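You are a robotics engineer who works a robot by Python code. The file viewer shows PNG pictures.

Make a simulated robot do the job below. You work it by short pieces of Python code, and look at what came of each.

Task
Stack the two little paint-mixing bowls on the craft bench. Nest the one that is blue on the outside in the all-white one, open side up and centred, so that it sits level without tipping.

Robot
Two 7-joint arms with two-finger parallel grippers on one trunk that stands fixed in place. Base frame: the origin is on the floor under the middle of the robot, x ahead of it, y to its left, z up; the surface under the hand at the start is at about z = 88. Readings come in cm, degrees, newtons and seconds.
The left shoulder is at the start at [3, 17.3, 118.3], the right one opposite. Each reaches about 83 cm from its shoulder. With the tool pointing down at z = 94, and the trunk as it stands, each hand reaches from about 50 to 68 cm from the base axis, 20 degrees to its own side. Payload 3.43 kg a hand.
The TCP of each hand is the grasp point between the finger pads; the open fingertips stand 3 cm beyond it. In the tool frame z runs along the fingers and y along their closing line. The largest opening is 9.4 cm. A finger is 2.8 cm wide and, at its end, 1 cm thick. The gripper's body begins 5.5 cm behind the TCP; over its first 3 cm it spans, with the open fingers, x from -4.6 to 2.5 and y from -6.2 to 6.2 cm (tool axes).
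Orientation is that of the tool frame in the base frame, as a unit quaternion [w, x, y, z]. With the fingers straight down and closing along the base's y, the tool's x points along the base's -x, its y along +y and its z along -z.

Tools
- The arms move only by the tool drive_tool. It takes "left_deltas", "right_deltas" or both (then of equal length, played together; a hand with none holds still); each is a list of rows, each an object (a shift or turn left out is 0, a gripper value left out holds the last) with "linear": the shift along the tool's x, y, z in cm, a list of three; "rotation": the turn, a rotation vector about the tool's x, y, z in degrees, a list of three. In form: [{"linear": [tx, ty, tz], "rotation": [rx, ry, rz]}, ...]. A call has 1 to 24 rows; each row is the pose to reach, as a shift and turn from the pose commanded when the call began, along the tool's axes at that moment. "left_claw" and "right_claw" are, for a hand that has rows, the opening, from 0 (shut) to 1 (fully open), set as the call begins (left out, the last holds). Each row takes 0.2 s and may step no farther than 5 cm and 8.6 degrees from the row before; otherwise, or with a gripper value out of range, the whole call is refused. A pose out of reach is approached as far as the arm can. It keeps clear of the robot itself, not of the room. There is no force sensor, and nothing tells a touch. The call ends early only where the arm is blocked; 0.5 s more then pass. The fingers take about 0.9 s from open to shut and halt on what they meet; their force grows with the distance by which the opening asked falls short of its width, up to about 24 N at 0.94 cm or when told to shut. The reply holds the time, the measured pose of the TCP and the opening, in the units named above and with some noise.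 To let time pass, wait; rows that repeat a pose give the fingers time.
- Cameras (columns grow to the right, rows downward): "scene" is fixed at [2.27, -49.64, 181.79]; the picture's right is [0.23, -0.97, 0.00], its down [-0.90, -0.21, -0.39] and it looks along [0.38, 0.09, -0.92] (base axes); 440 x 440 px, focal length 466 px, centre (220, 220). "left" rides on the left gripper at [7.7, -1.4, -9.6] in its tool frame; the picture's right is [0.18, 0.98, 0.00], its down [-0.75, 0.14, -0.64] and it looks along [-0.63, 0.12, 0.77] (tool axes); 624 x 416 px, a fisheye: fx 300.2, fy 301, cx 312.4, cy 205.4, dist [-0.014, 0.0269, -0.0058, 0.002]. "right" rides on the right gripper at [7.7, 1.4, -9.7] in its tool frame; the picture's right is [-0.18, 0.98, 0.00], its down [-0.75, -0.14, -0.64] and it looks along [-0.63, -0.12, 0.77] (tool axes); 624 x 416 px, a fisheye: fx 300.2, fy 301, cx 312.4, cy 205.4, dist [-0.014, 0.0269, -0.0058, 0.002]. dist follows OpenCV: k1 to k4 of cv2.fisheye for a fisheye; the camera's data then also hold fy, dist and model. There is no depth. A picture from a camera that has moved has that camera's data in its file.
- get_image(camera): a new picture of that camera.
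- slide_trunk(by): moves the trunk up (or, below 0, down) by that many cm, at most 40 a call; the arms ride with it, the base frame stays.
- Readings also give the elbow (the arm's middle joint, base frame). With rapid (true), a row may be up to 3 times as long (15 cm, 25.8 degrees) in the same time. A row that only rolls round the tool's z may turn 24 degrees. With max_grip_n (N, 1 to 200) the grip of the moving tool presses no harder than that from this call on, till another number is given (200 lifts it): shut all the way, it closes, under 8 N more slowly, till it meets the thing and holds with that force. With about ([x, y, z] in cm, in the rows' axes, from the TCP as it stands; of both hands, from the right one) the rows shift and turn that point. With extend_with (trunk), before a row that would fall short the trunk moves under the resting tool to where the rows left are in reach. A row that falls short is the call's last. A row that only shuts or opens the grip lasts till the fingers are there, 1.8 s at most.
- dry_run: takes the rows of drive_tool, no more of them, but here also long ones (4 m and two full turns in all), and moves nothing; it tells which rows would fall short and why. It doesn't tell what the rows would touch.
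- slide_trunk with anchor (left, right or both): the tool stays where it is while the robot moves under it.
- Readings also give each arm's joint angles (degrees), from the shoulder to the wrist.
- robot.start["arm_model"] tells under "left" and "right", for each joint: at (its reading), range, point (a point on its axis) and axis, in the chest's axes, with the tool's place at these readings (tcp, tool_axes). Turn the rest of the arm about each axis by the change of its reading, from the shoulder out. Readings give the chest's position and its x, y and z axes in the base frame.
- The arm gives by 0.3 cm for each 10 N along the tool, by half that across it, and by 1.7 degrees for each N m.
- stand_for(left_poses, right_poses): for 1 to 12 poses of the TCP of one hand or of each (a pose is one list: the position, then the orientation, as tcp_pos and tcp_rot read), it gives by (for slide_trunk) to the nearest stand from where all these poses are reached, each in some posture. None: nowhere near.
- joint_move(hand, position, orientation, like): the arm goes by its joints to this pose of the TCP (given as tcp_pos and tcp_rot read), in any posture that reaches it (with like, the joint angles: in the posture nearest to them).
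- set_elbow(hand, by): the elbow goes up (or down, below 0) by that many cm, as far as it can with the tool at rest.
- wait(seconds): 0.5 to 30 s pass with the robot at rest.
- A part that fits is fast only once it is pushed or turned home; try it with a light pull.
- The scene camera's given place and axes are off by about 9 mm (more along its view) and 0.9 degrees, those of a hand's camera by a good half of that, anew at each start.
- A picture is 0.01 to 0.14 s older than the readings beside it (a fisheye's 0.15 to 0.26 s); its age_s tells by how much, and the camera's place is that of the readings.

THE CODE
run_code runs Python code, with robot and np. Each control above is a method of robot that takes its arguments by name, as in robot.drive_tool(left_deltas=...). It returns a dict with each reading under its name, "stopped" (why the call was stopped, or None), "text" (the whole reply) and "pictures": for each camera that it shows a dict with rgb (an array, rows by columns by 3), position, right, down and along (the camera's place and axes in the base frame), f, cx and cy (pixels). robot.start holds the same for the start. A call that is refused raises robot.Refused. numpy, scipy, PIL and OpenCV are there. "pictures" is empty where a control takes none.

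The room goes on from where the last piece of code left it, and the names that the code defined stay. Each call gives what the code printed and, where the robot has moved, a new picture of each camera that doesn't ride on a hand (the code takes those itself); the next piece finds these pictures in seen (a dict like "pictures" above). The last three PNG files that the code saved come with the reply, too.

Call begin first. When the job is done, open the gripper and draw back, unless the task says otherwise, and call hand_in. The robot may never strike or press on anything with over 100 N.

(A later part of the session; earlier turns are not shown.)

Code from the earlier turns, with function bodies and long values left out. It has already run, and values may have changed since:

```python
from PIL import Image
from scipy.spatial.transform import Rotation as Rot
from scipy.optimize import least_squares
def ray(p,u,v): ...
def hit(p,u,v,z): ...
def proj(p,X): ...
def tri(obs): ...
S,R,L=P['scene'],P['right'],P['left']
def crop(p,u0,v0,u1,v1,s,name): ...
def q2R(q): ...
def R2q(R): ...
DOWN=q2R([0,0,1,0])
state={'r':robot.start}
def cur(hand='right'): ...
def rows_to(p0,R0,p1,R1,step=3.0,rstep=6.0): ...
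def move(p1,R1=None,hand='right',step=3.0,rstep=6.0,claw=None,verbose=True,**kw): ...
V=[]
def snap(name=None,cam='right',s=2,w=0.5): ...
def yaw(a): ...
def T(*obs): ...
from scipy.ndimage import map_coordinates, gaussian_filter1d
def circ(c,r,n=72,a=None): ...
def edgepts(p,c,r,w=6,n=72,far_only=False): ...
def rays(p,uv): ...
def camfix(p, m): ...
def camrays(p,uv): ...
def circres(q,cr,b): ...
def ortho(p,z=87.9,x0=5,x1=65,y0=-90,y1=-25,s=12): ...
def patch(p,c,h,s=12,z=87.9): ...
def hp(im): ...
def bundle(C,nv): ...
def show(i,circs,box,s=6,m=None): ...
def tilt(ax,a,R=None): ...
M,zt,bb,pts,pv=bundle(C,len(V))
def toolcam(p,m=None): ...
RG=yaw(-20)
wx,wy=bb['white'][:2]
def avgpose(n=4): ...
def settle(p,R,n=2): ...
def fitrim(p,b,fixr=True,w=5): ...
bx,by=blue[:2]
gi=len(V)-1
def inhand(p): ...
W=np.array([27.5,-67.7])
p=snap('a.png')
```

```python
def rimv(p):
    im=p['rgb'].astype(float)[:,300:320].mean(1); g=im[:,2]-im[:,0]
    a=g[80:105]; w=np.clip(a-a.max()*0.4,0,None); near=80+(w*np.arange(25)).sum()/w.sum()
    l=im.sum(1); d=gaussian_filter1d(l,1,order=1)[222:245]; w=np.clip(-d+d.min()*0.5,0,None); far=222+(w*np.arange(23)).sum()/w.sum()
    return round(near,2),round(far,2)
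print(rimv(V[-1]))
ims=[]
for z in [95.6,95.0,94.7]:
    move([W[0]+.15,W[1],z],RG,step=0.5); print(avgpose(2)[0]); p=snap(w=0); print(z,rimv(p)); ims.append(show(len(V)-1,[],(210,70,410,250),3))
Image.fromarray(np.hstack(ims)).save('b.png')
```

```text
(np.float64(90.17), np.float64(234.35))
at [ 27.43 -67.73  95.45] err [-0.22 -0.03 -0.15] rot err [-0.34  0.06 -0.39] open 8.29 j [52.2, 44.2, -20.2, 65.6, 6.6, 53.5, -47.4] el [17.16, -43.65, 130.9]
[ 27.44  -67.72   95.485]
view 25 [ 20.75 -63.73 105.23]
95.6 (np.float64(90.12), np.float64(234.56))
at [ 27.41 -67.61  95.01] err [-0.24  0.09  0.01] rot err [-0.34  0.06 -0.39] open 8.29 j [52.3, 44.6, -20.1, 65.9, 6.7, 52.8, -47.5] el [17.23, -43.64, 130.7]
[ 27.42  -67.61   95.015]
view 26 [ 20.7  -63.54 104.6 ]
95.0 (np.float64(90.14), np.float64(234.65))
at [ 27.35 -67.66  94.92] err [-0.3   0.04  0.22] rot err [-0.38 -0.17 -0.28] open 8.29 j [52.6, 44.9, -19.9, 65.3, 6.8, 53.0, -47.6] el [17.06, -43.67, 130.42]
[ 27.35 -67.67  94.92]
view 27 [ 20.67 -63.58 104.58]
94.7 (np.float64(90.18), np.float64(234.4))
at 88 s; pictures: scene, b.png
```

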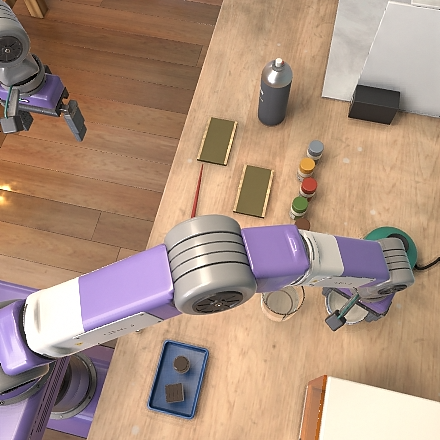

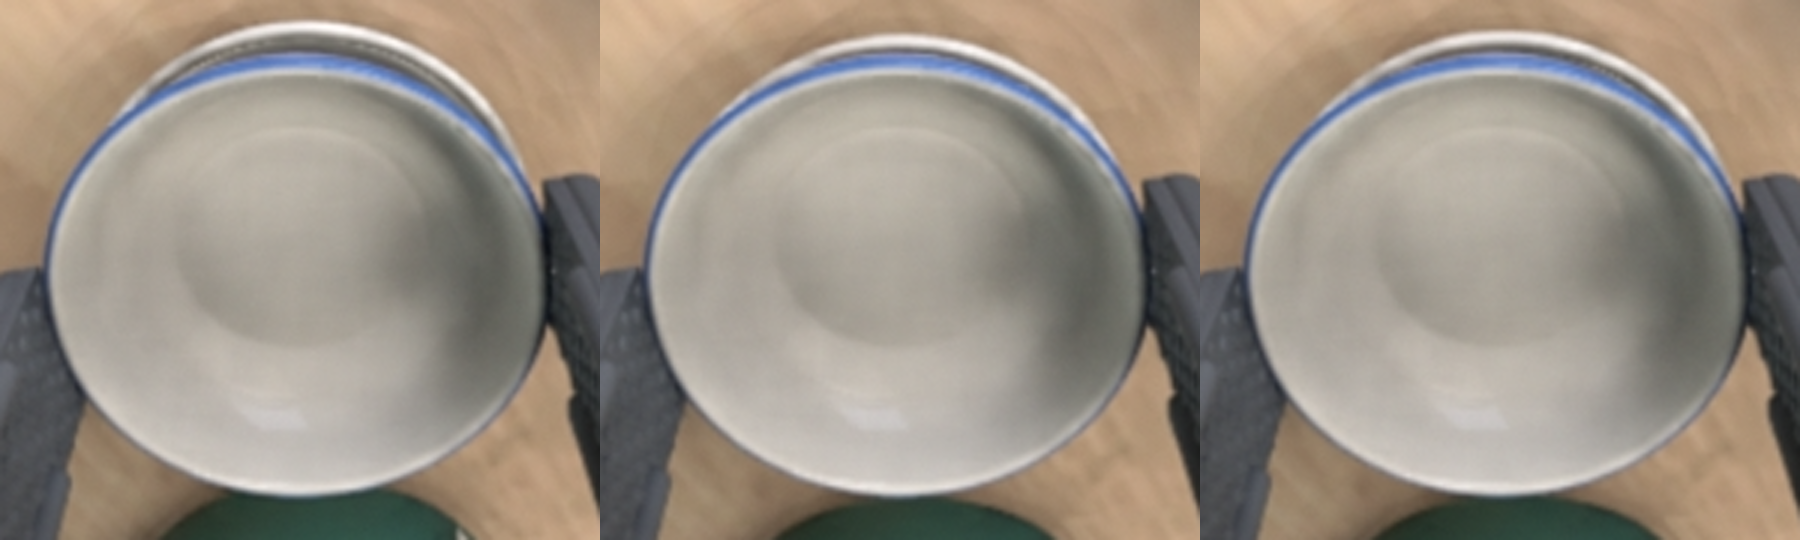

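```python
def wedge(p):
    im=p['rgb'].astype(float)[:,305:320].mean(1); l=im[:,2]; d=gaussian_filter1d(l,.8,order=1)[70:88]; w=np.clip(d-d.max()*.5,0,None); return round(70+(w*np.arange(18)).sum()/w.sum(),2)
print([wedge(V[i]) for i in (25,26,27)])
ims=[]
for z in [94.4]:
    move([W[0]+.15,W[1],z],RG,step=0.3); print(avgpose(2)[0]); p=snap(w=0); print(z,rimv(p),wedge(p)); ims.append(show(len(V)-1,[],(210,70,410,250),5))
Image.fromarray(np.hstack(ims)).save('b.png')
```

```text
[np.float64(79.6), np.float64(81.26), np.float64(82.02)]
at [ 27.46 -67.73  94.73] err [-0.19 -0.03  0.33] rot err [-0.47 -0.03 -0.39] open 8.29 j [52.6, 45.2, -20.0, 65.3, 6.8, 52.7, -47.4] el [17.34, -43.8, 130.34]
[ 27.46 -67.74  94.7 ]
view 28 [ 20.72 -63.6  104.33]
94.4 (np.float64(91.33), np.float64(236.72)) 80.48
at 90 s; pictures: scene, b.png
```

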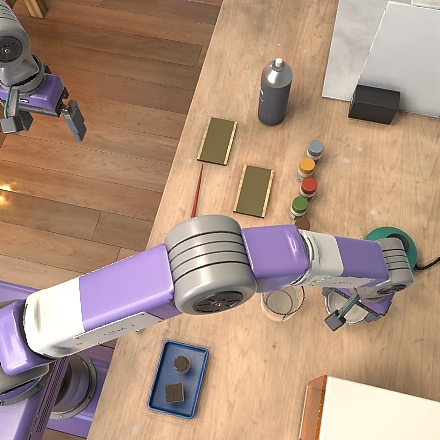

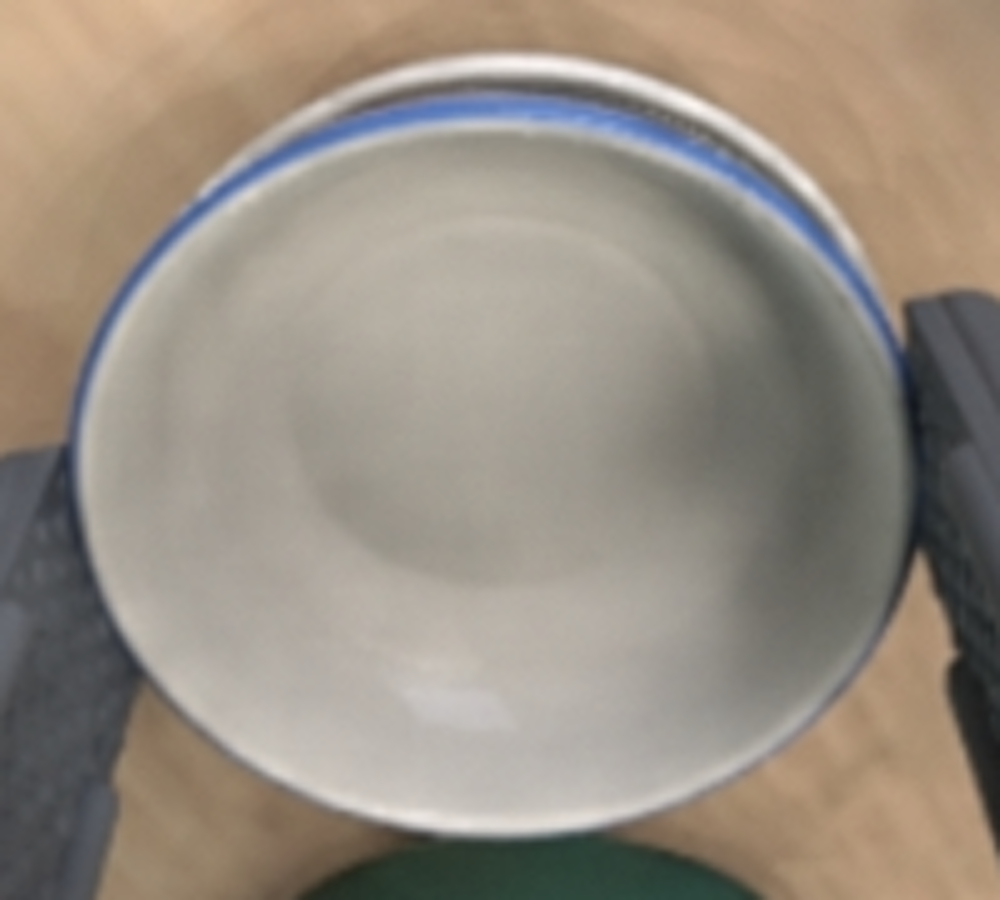

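```python
move([W[0]+.15,W[1],94.6],RG,step=0.3)
r=robot.drive_tool(right_deltas=[{'linear':[0,0,0]}]*3,right_claw=1.0); state['r']=r; print(r['right_opening'],r['right_tcp_pos'])
p=snap(w=1); a=show(len(V)-1,[],(210,70,410,250),4)
move([W[0]+.15,W[1],99],RG,step=1); p=snap(); b=show(len(V)-1,[],(210,40,410,220),4)
Image.fromarray(np.hstack([a,b])).save('b.png')
move([W[0]+.15,W[1],105],RG,step=2); p=snap('a.png')
```

```text
at [ 27.45 -67.74  94.7 ] err [-0.2  -0.04  0.1 ] rot err [-0.47 -0.03 -0.39] open 8.3 j [52.6, 44.9, -19.9, 65.7, 6.8, 52.4, -47.6] el [17.03, -43.89, 130.24]
9.41 [27.46, -67.73, 94.5]
view 29 [ 20.72 -63.66 104.26]
at [ 27.43 -67.61  98.98] err [-0.22  0.09 -0.02] rot err [ 0.    0.   -0.39] open 9.41 j [51.3, 40.7, -20.5, 65.7, 5.8, 57.1, -47.0] el [16.69, -43.11, 132.82]
view 30 [ 20.58 -63.59 108.53]
at [ 27.36 -67.58 104.97] err [-0.29  0.12 -0.03] rot err [ 0.    0.   -0.39] open 9.41 j [49.6, 35.2, -21.2, 64.3, 4.2, 63.9, -46.1] el [15.83, -41.61, 135.37]
view 31 [ 20.46 -63.54 114.57]
at 96 s; pictures: scene, b.png, a.png
```

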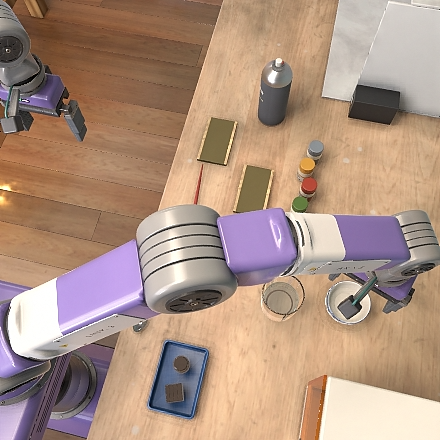

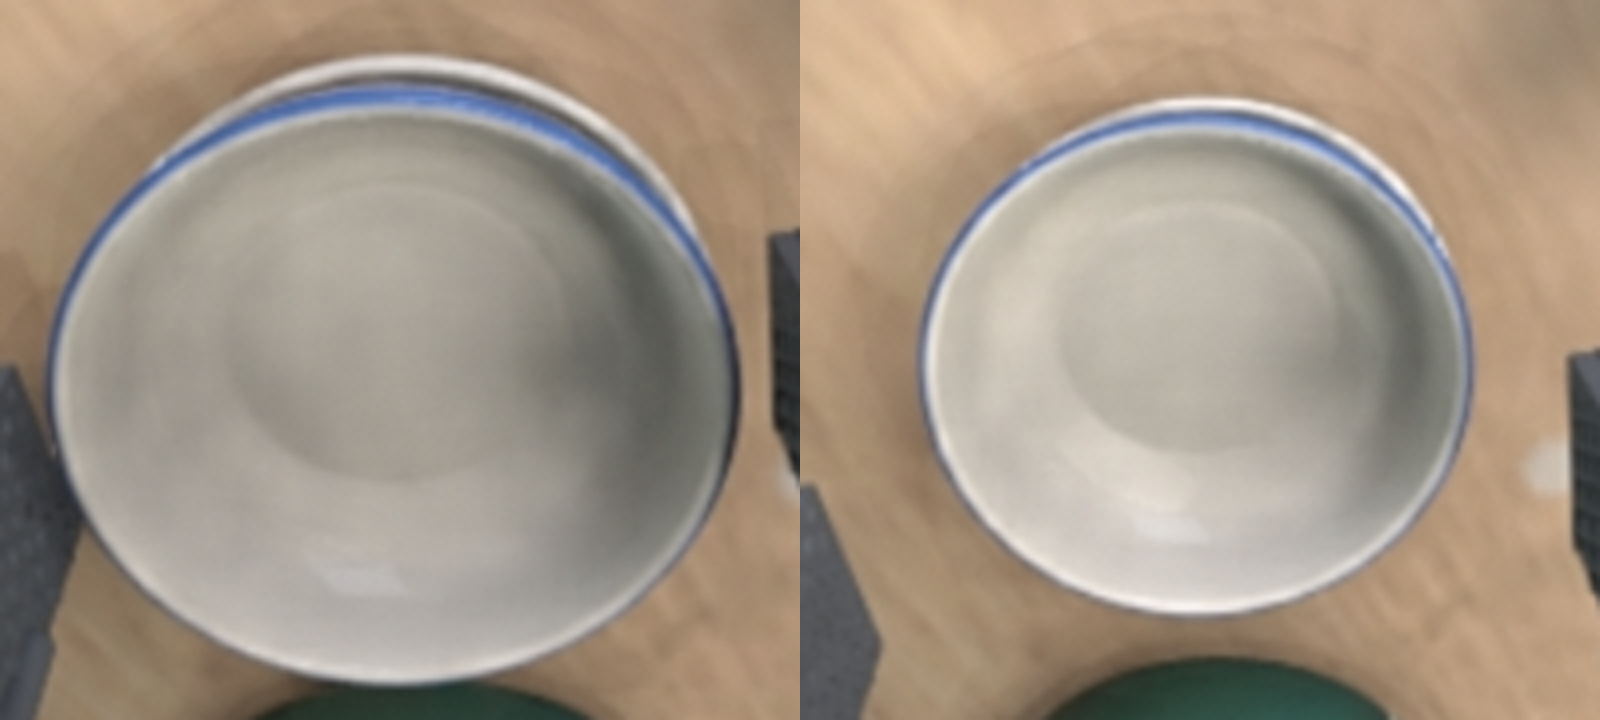

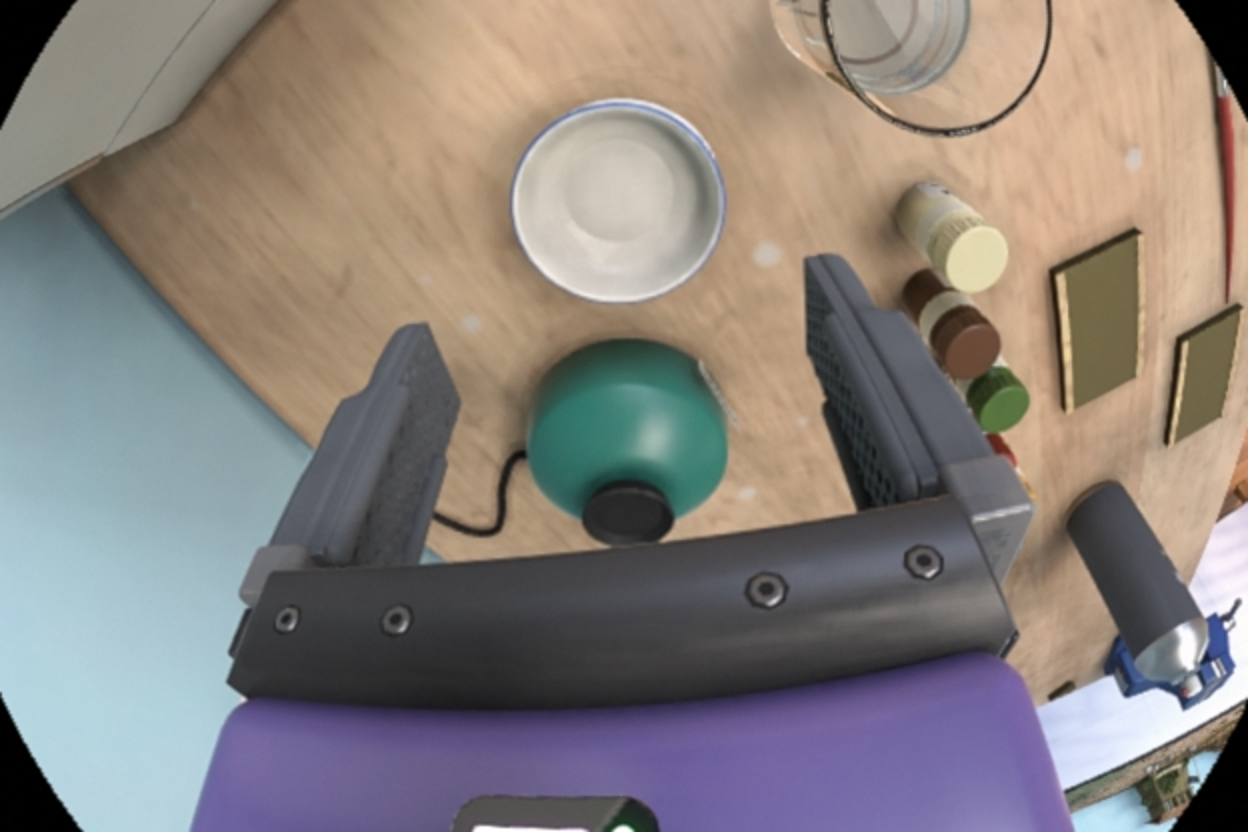

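```python
i0=len(V)-3
move([33,-77,107],yaw(20)); snap()
move([27,-66,109],yaw(0))
move([23,-60,109],yaw(0)); snap()
move([35,-56,104],yaw(-60)); snap()
move([38,-48,104],yaw(-60)); snap()
ims=[]
for i in range(i0+3,len(V)):
    u,v=proj(camfix(V[i],M),[27.5,-67.7,91.5])[0]; print(u,v); u=int(np.clip(u,65,559));v=int(np.clip(v,65,351))
    ims.append(show(i,[],(u-65,v-65,u+65,v+65),5))
Image.fromarray(np.vstack([np.hstack(ims[:2]),np.hstack(ims[2:])])).save('b.png')
```

```text
!! clock: 97.7
left_tcp_pos: [42.28, -7.93, 113.52]
left_tcp_rot: [0.0, 0.0, 1.0, 0.0]
left_opening: 9.39
left_joint angles: [-39.8, 40.5, -4.9, 89.2, -14.6, 63.1, 43.8]
left_elbow: [21.38, 11.18, 144.2]
right_tcp_pos: [30.36, -72.77, 106.13]
right_tcp_rot: [0.0, -0.028, 1.0, 0.0]
right_opening: 9.41
right_joint angles: [59.2, 58.4, -14.4, 13.1, 4.0, 90.8, -67.4]
right_elbow: [17.02, -46.3, 122.64]
right hand out of reach, approached as far as the arm can: row 5 (row 5: the arm is stretched; short by 1.6 cm and 5.0 degrees)
right joints allow a turn about the tool's z of: [240.0, -100.0]
trunk travel left (down, up): [-30.0, 11.0]
chest position: [-0.05, -0.06, 118.32]
chest axes: [[1.0, 0.0, 0.0], [0.0, 1.0, 0.0002], [0.0, -0.0002, 1.0]]
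at [ 30.36 -72.77 106.13] err [-2.64  4.23 -0.87] rot err [  0.     0.   -16.79] open 9.41 j [59.2, 58.4, -14.4, 13.1, 4.0, 90.8, -67.4] el [17.02, -46.3, 122.64]
view 32 [ 22.57 -71.78 115.86]
at [ 26.91 -66.18 109.05] err [-0.09 -0.18  0.05] rot err [-0.34 -0.23  0.11] open 9.41 j [49.0, 28.9, -18.5, 68.0, 0.3, 65.7, -64.1] el [14.15, -40.18, 138.49]
at [ 23.04 -60.04 108.81] err [ 0.04 -0.04 -0.19] rot err [-0.34 -0.23  0.11] open 9.41 j [45.2, 15.9, -19.9, 91.6, -4.0, 55.0, -61.9] el [10.58, -36.62, 143.5]
view 33 [ 15.37 -58.6  118.64]
at [ 35.08 -56.24 104.02] err [ 0.08 -0.24  0.02] rot err [ 0.    0.   -0.26] open 9.41 j [27.4, 30.2, -28.9, 84.1, 2.0, 53.0, 8.3] el [19.21, -35.87, 139.54]
view 34 [ 32.27 -48.9  113.64]
at [ 38.3  -48.3  104.11] err [ 0.3  -0.3   0.11] rot err [-0.1   0.06 -0.  ] open 9.41 j [15.1, 27.4, -30.2, 94.6, -2.2, 47.9, 20.5] el [19.54, -32.55, 142.02]
view 35 [ 35.58 -41.08 113.63]
368.1531809763721 54.839854760155106
247.0629999921416 138.05354934510058
200.8517774096993 188.2295809569415
169.37690154280344 233.8361060104175
at 105 s; pictures: scene, b.png
```

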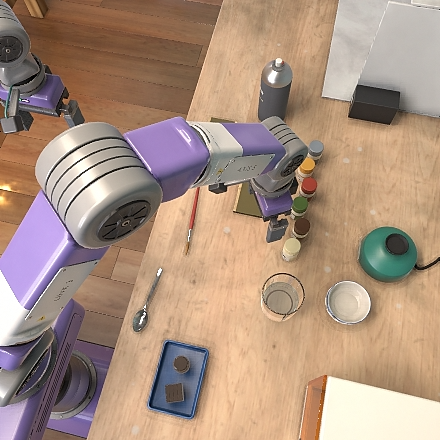

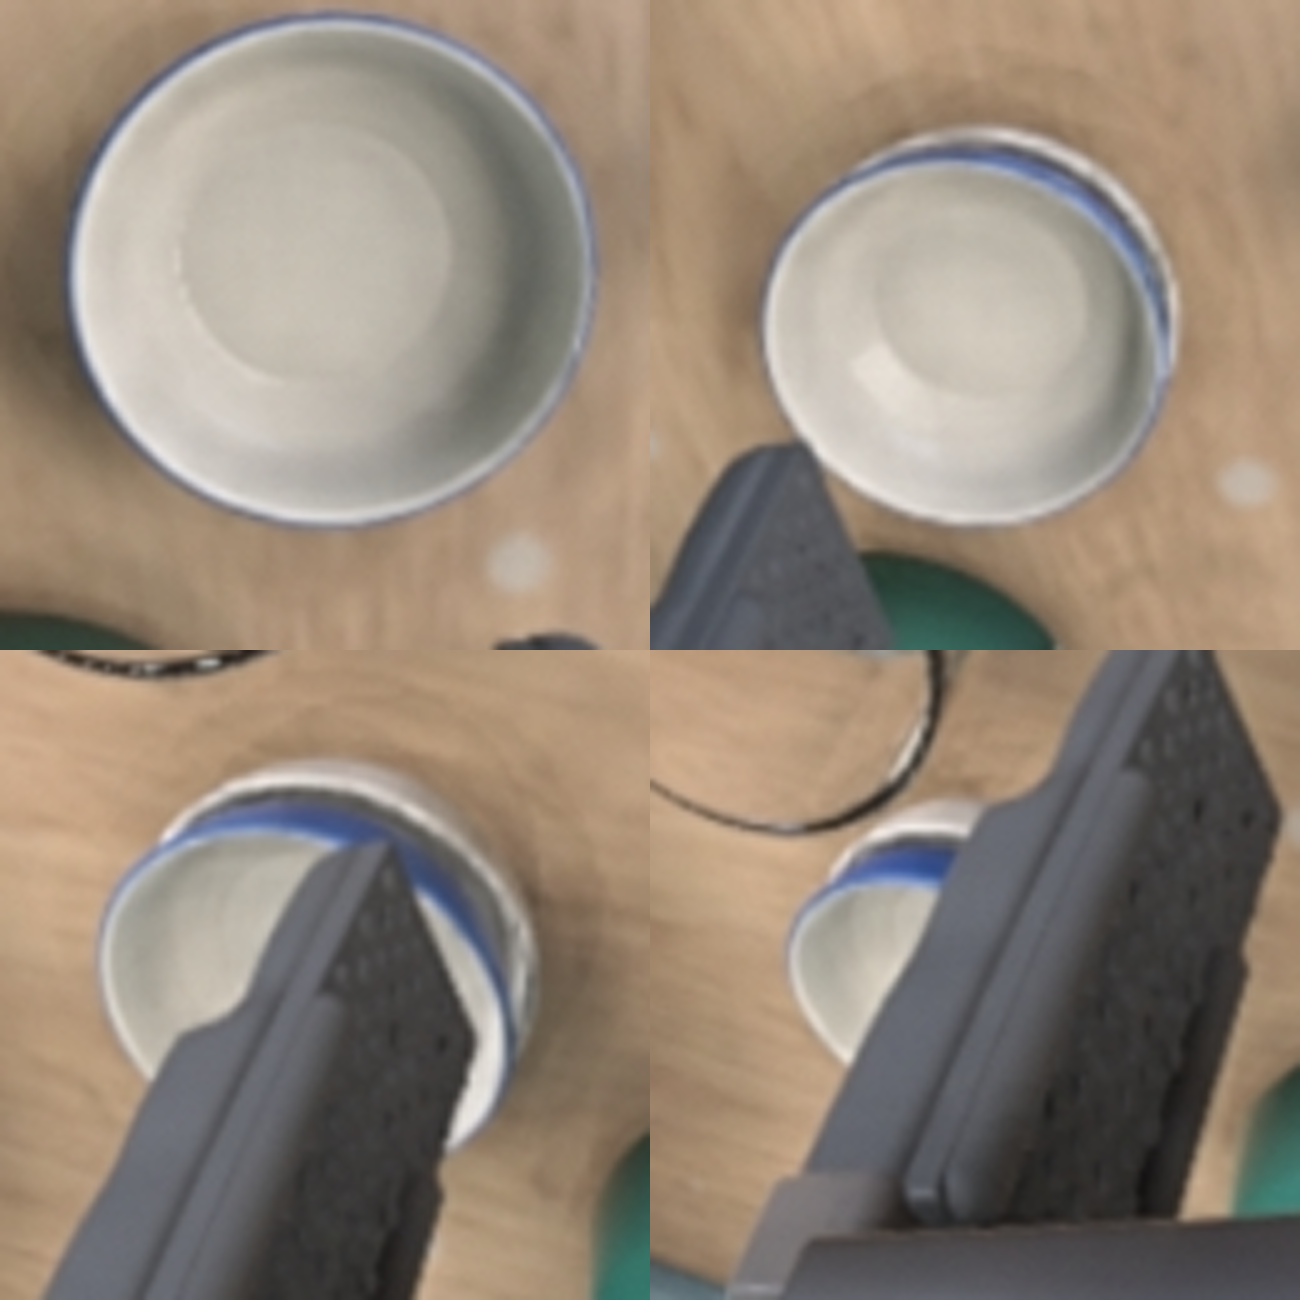

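```python
move([35,-53,104],yaw(-100)); snap()
side=len(V)-1
def circ3(x,a):
    Rr=Rot.from_rotvec([x[3],x[4],0],degrees=True); return x[:3]+Rr.apply(np.c_[x[5]*np.cos(a),x[5]*np.sin(a),0*a])
def fit3(idx,b0):
    C=[]
    for i in idx:
        q=camfix(V[i],M); e=edgepts(q,np.array(b0[:3]),b0[3],w=5)
        # keep only the far side, where the rim itself is the outline
        X=np.array([hit(q,u,v,b0[2]) for u,v in e]); rad=X-np.array(b0[:3]); rad/=np.linalg.norm(rad,axis=1)[:,None]; d=q['position']-X
        k=np.degrees(np.arctan2((d*rad).sum(1),d[:,2]))<-3
        C.append((i,camrays(V[i],e[k])))
    def f(x):
        n=Rot.from_rotvec([x[3],x[4],0],degrees=True).apply([0,0,1]); out=[]; pv=x[6:].reshape(-1,6)
        for j,(i,c) in enumerate(C):
            q=camfix(V[i],M+pv[j]); d=c@np.array([q['right'],q['down'],q['along']]); t=((x[:3]-q['position'])@n)/(d@n)
            out.append((np.linalg.norm(q['position']+d*t[:,None]-x[:3],axis=1)-x[5])/t*300/0.5)
        return np.concatenate(out+[(pv[:,:3]/0.1).ravel(),(pv[:,3:]/0.06).ravel()])
    s=least_squares(f,np.r_[b0[:3],0,0,b0[3],np.zeros(6*len(C))],loss='soft_l1'); sd=np.sqrt(np.diag(np.linalg.inv(s.jac.T@s.jac)))
    print(s.x[:6].round(2),'sd',sd[:6].round(2),[len(c) for i,c in C],np.abs(s.fun).mean().round(2)); return s.x[:6]
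x=fit3([30,31,32,33,side],[27.45,-67.75,92.5,4.27])
print('reference: blue on table, white on table')
fit3([7,8,9,10,11,13,4],bb['blue']); fit3([2,3,4,5,6,1],bb['white'])
u,v=proj(camfix(V[side],M),[27.5,-67.7,91.5])[0].astype(int)
Image.fromarray(np.hstack([show(side,[],(u-60,v-55,u+60,v+55),7),show(side,[np.r_[x[:3],x[5]],bb['white']],(u-60,v-55,u+60,v+55),7)])).save('b.png')
```

```text
at [ 35.29 -53.04 103.97] err [ 0.29 -0.04 -0.03] rot err [ 0.16 -0.01 -0.3 ] open 9.41 j [16.8, 29.4, -38.9, 91.1, 6.8, 49.8, 47.2] el [19.83, -33.56, 140.93]
view 36 [ 37.86 -45.79 113.59]
[ 27.31 -67.76  92.57  -0.49  -0.89   4.3 ] sd [0.06 0.05 0.11 0.44 0.49 0.02] [46, 45, 48, 36, 21] 0.34
reference: blue on table, white on table
[ 35.72 -42.83  90.9   -1.04  -1.08   4.28] sd [0.06 0.04 0.13 0.32 0.45 0.02] [44, 44, 44, 41, 60, 43, 38] 0.35
[ 27.47 -67.62  91.01  -1.92   0.79   4.29] sd [0.06 0.05 0.15 0.63 0.67 0.03] [39, 41, 46, 46, 46, 39] 0.34
at 108 s; pictures: scene, b.png
```

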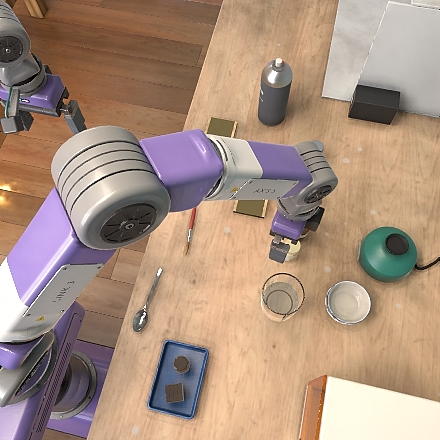

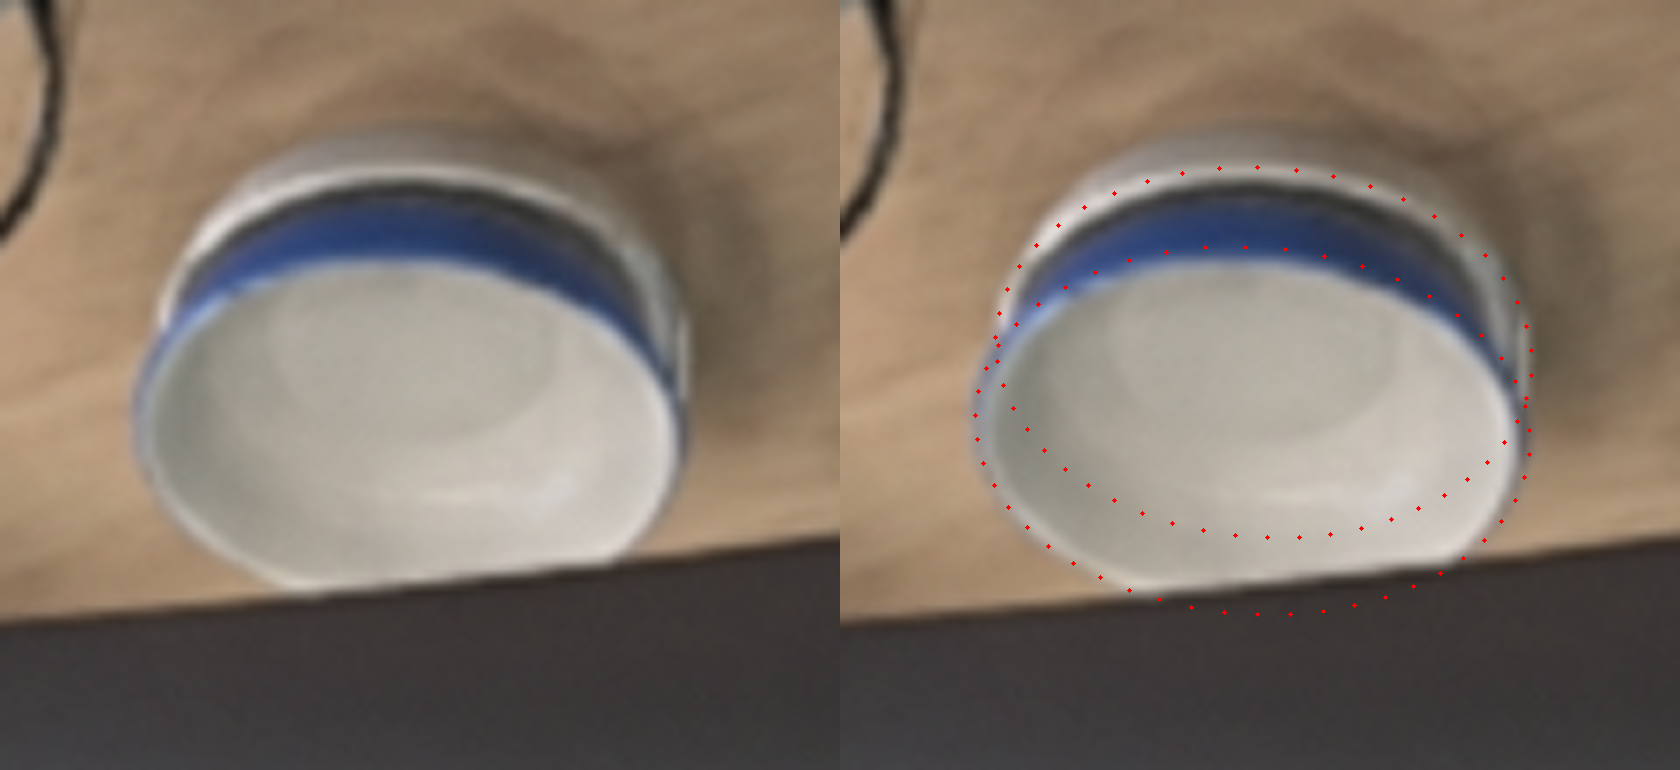

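```python
print('floor centre',tri([(camfix(V[32],M),365.6,50),(camfix(V[33],M),247.6,132),(camfix(V[side],M),u-60+413/7-.5,v-55+345/7-.5)]))
move([35,-50,112],yaw(-70))
move([35.3,-44.8,115],DOWN)
robot.wait(seconds=5)
p=snap('a.png')
s=robot.get_image(camera='scene')['pictures']['scene']
Image.fromarray(np.hstack([S['rgb'],s['rgb']])).resize((1760,880),Image.BICUBIC).save('b.png')
u2,v2=proj(camfix(p,M),[27.5,-67.7,91.5])[0].astype(int)
Image.fromarray(show(len(V)-1,[np.r_[x[:3],x[5]]],(u2-50,max(v2-50,0),u2+50,v2+50),8)).save('c.png')
```

```text
floor centre (array([ 27.27305294, -67.7321737 ,  90.40203681]), [array([-0.1, -0.1]), array([ 0.5, -0.4]), array([0.3, 0.4])])
at [ 35.08 -50.13 111.92] err [ 0.08 -0.13 -0.08] rot err [-0.41  0.01 -0.05] open 9.41 j [10.9, 17.8, -35.5, 92.6, -5.1, 58.6, 28.3] el [14.86, -31.8, 144.77]
at [ 35.44 -44.94 115.03] err [ 0.14 -0.14  0.03] rot err [-0.23 -0.11  0.  ] open 9.41 j [11.1, 9.9, -23.7, 98.8, -14.4, 61.2, -28.5] el [11.33, -30.99, 146.65]
view 37 [ 27.56 -43.46 124.51]
at 118 s; pictures: scene, a.png, b.png, c.png
```

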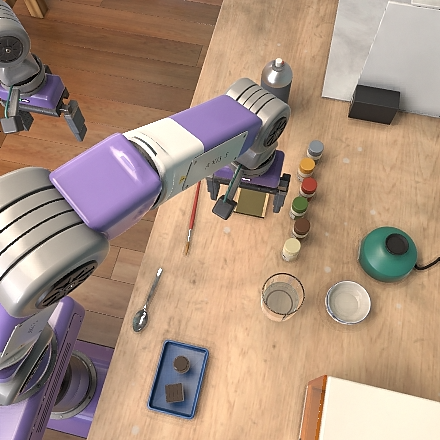

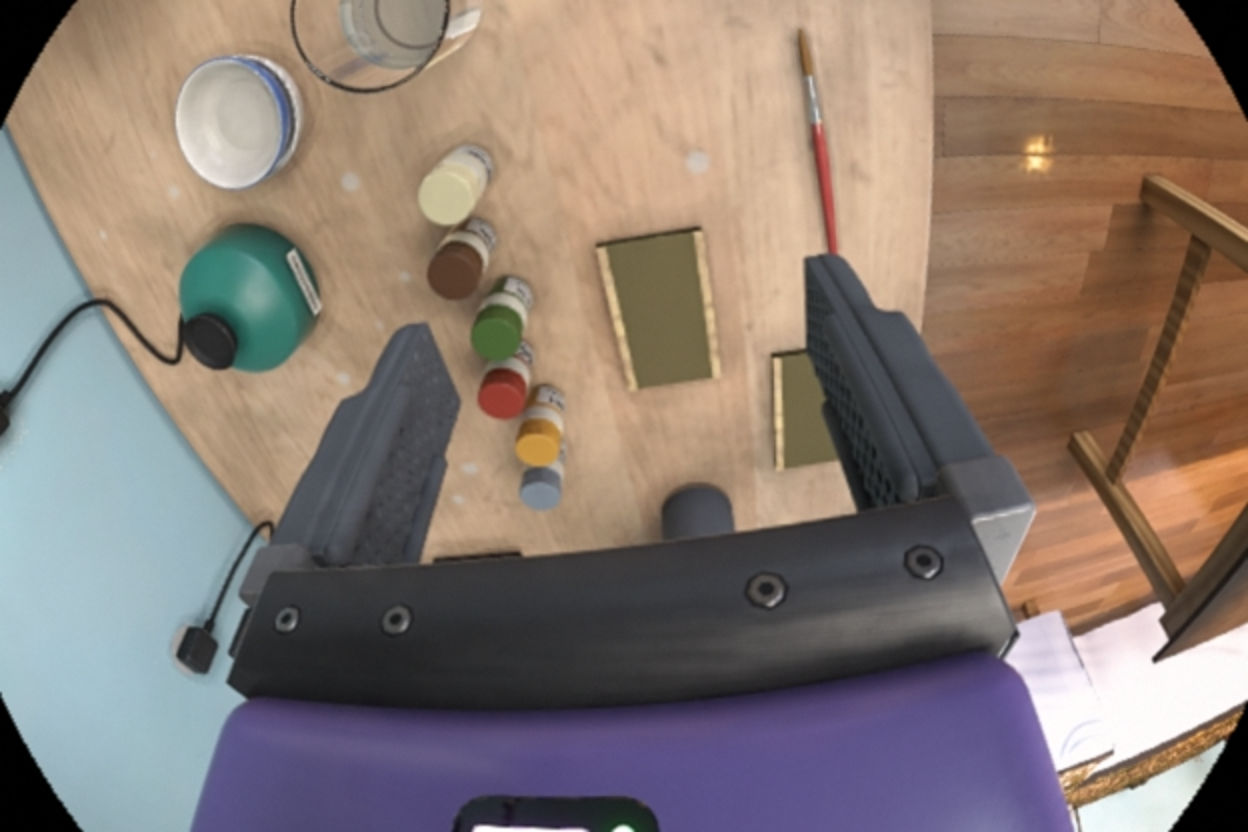

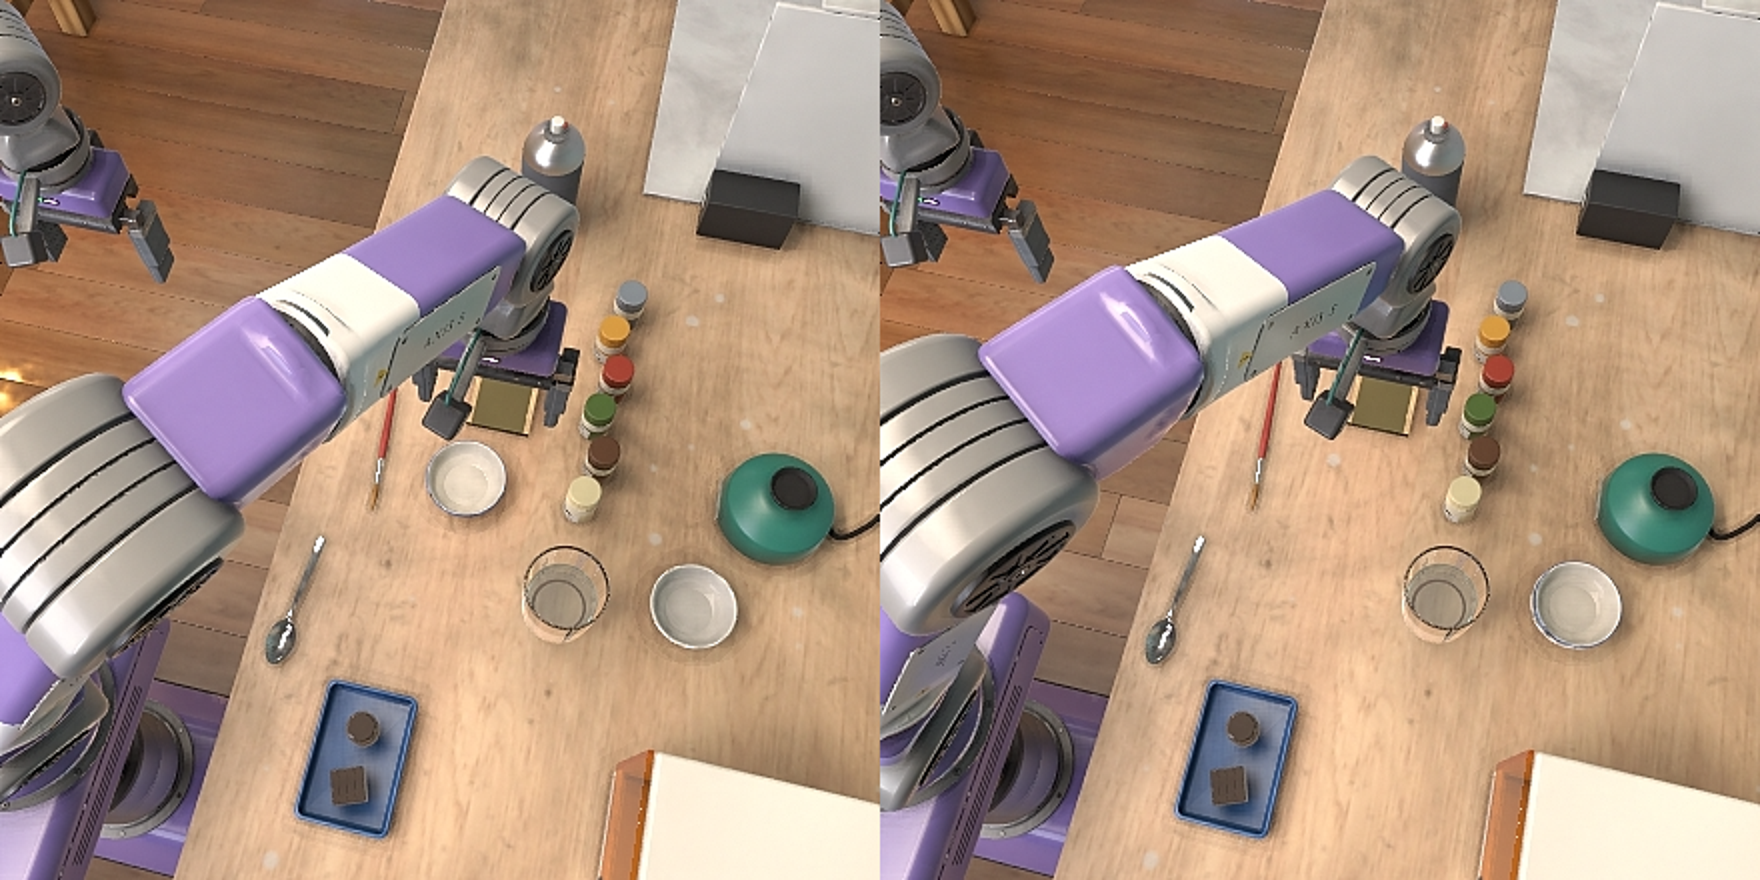

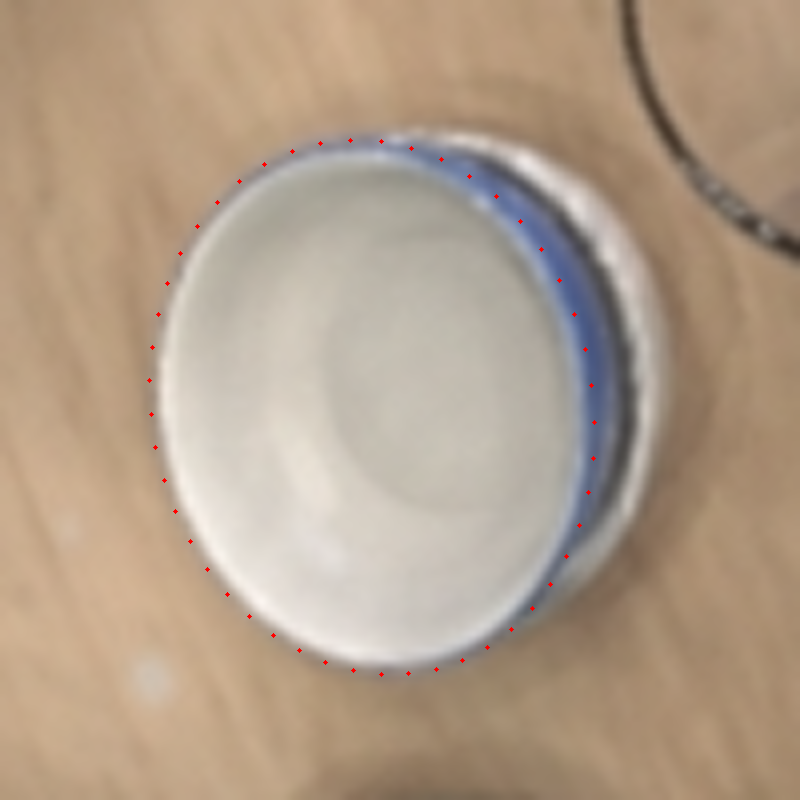

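Request:
hand_in()

```text
Handed in.
```

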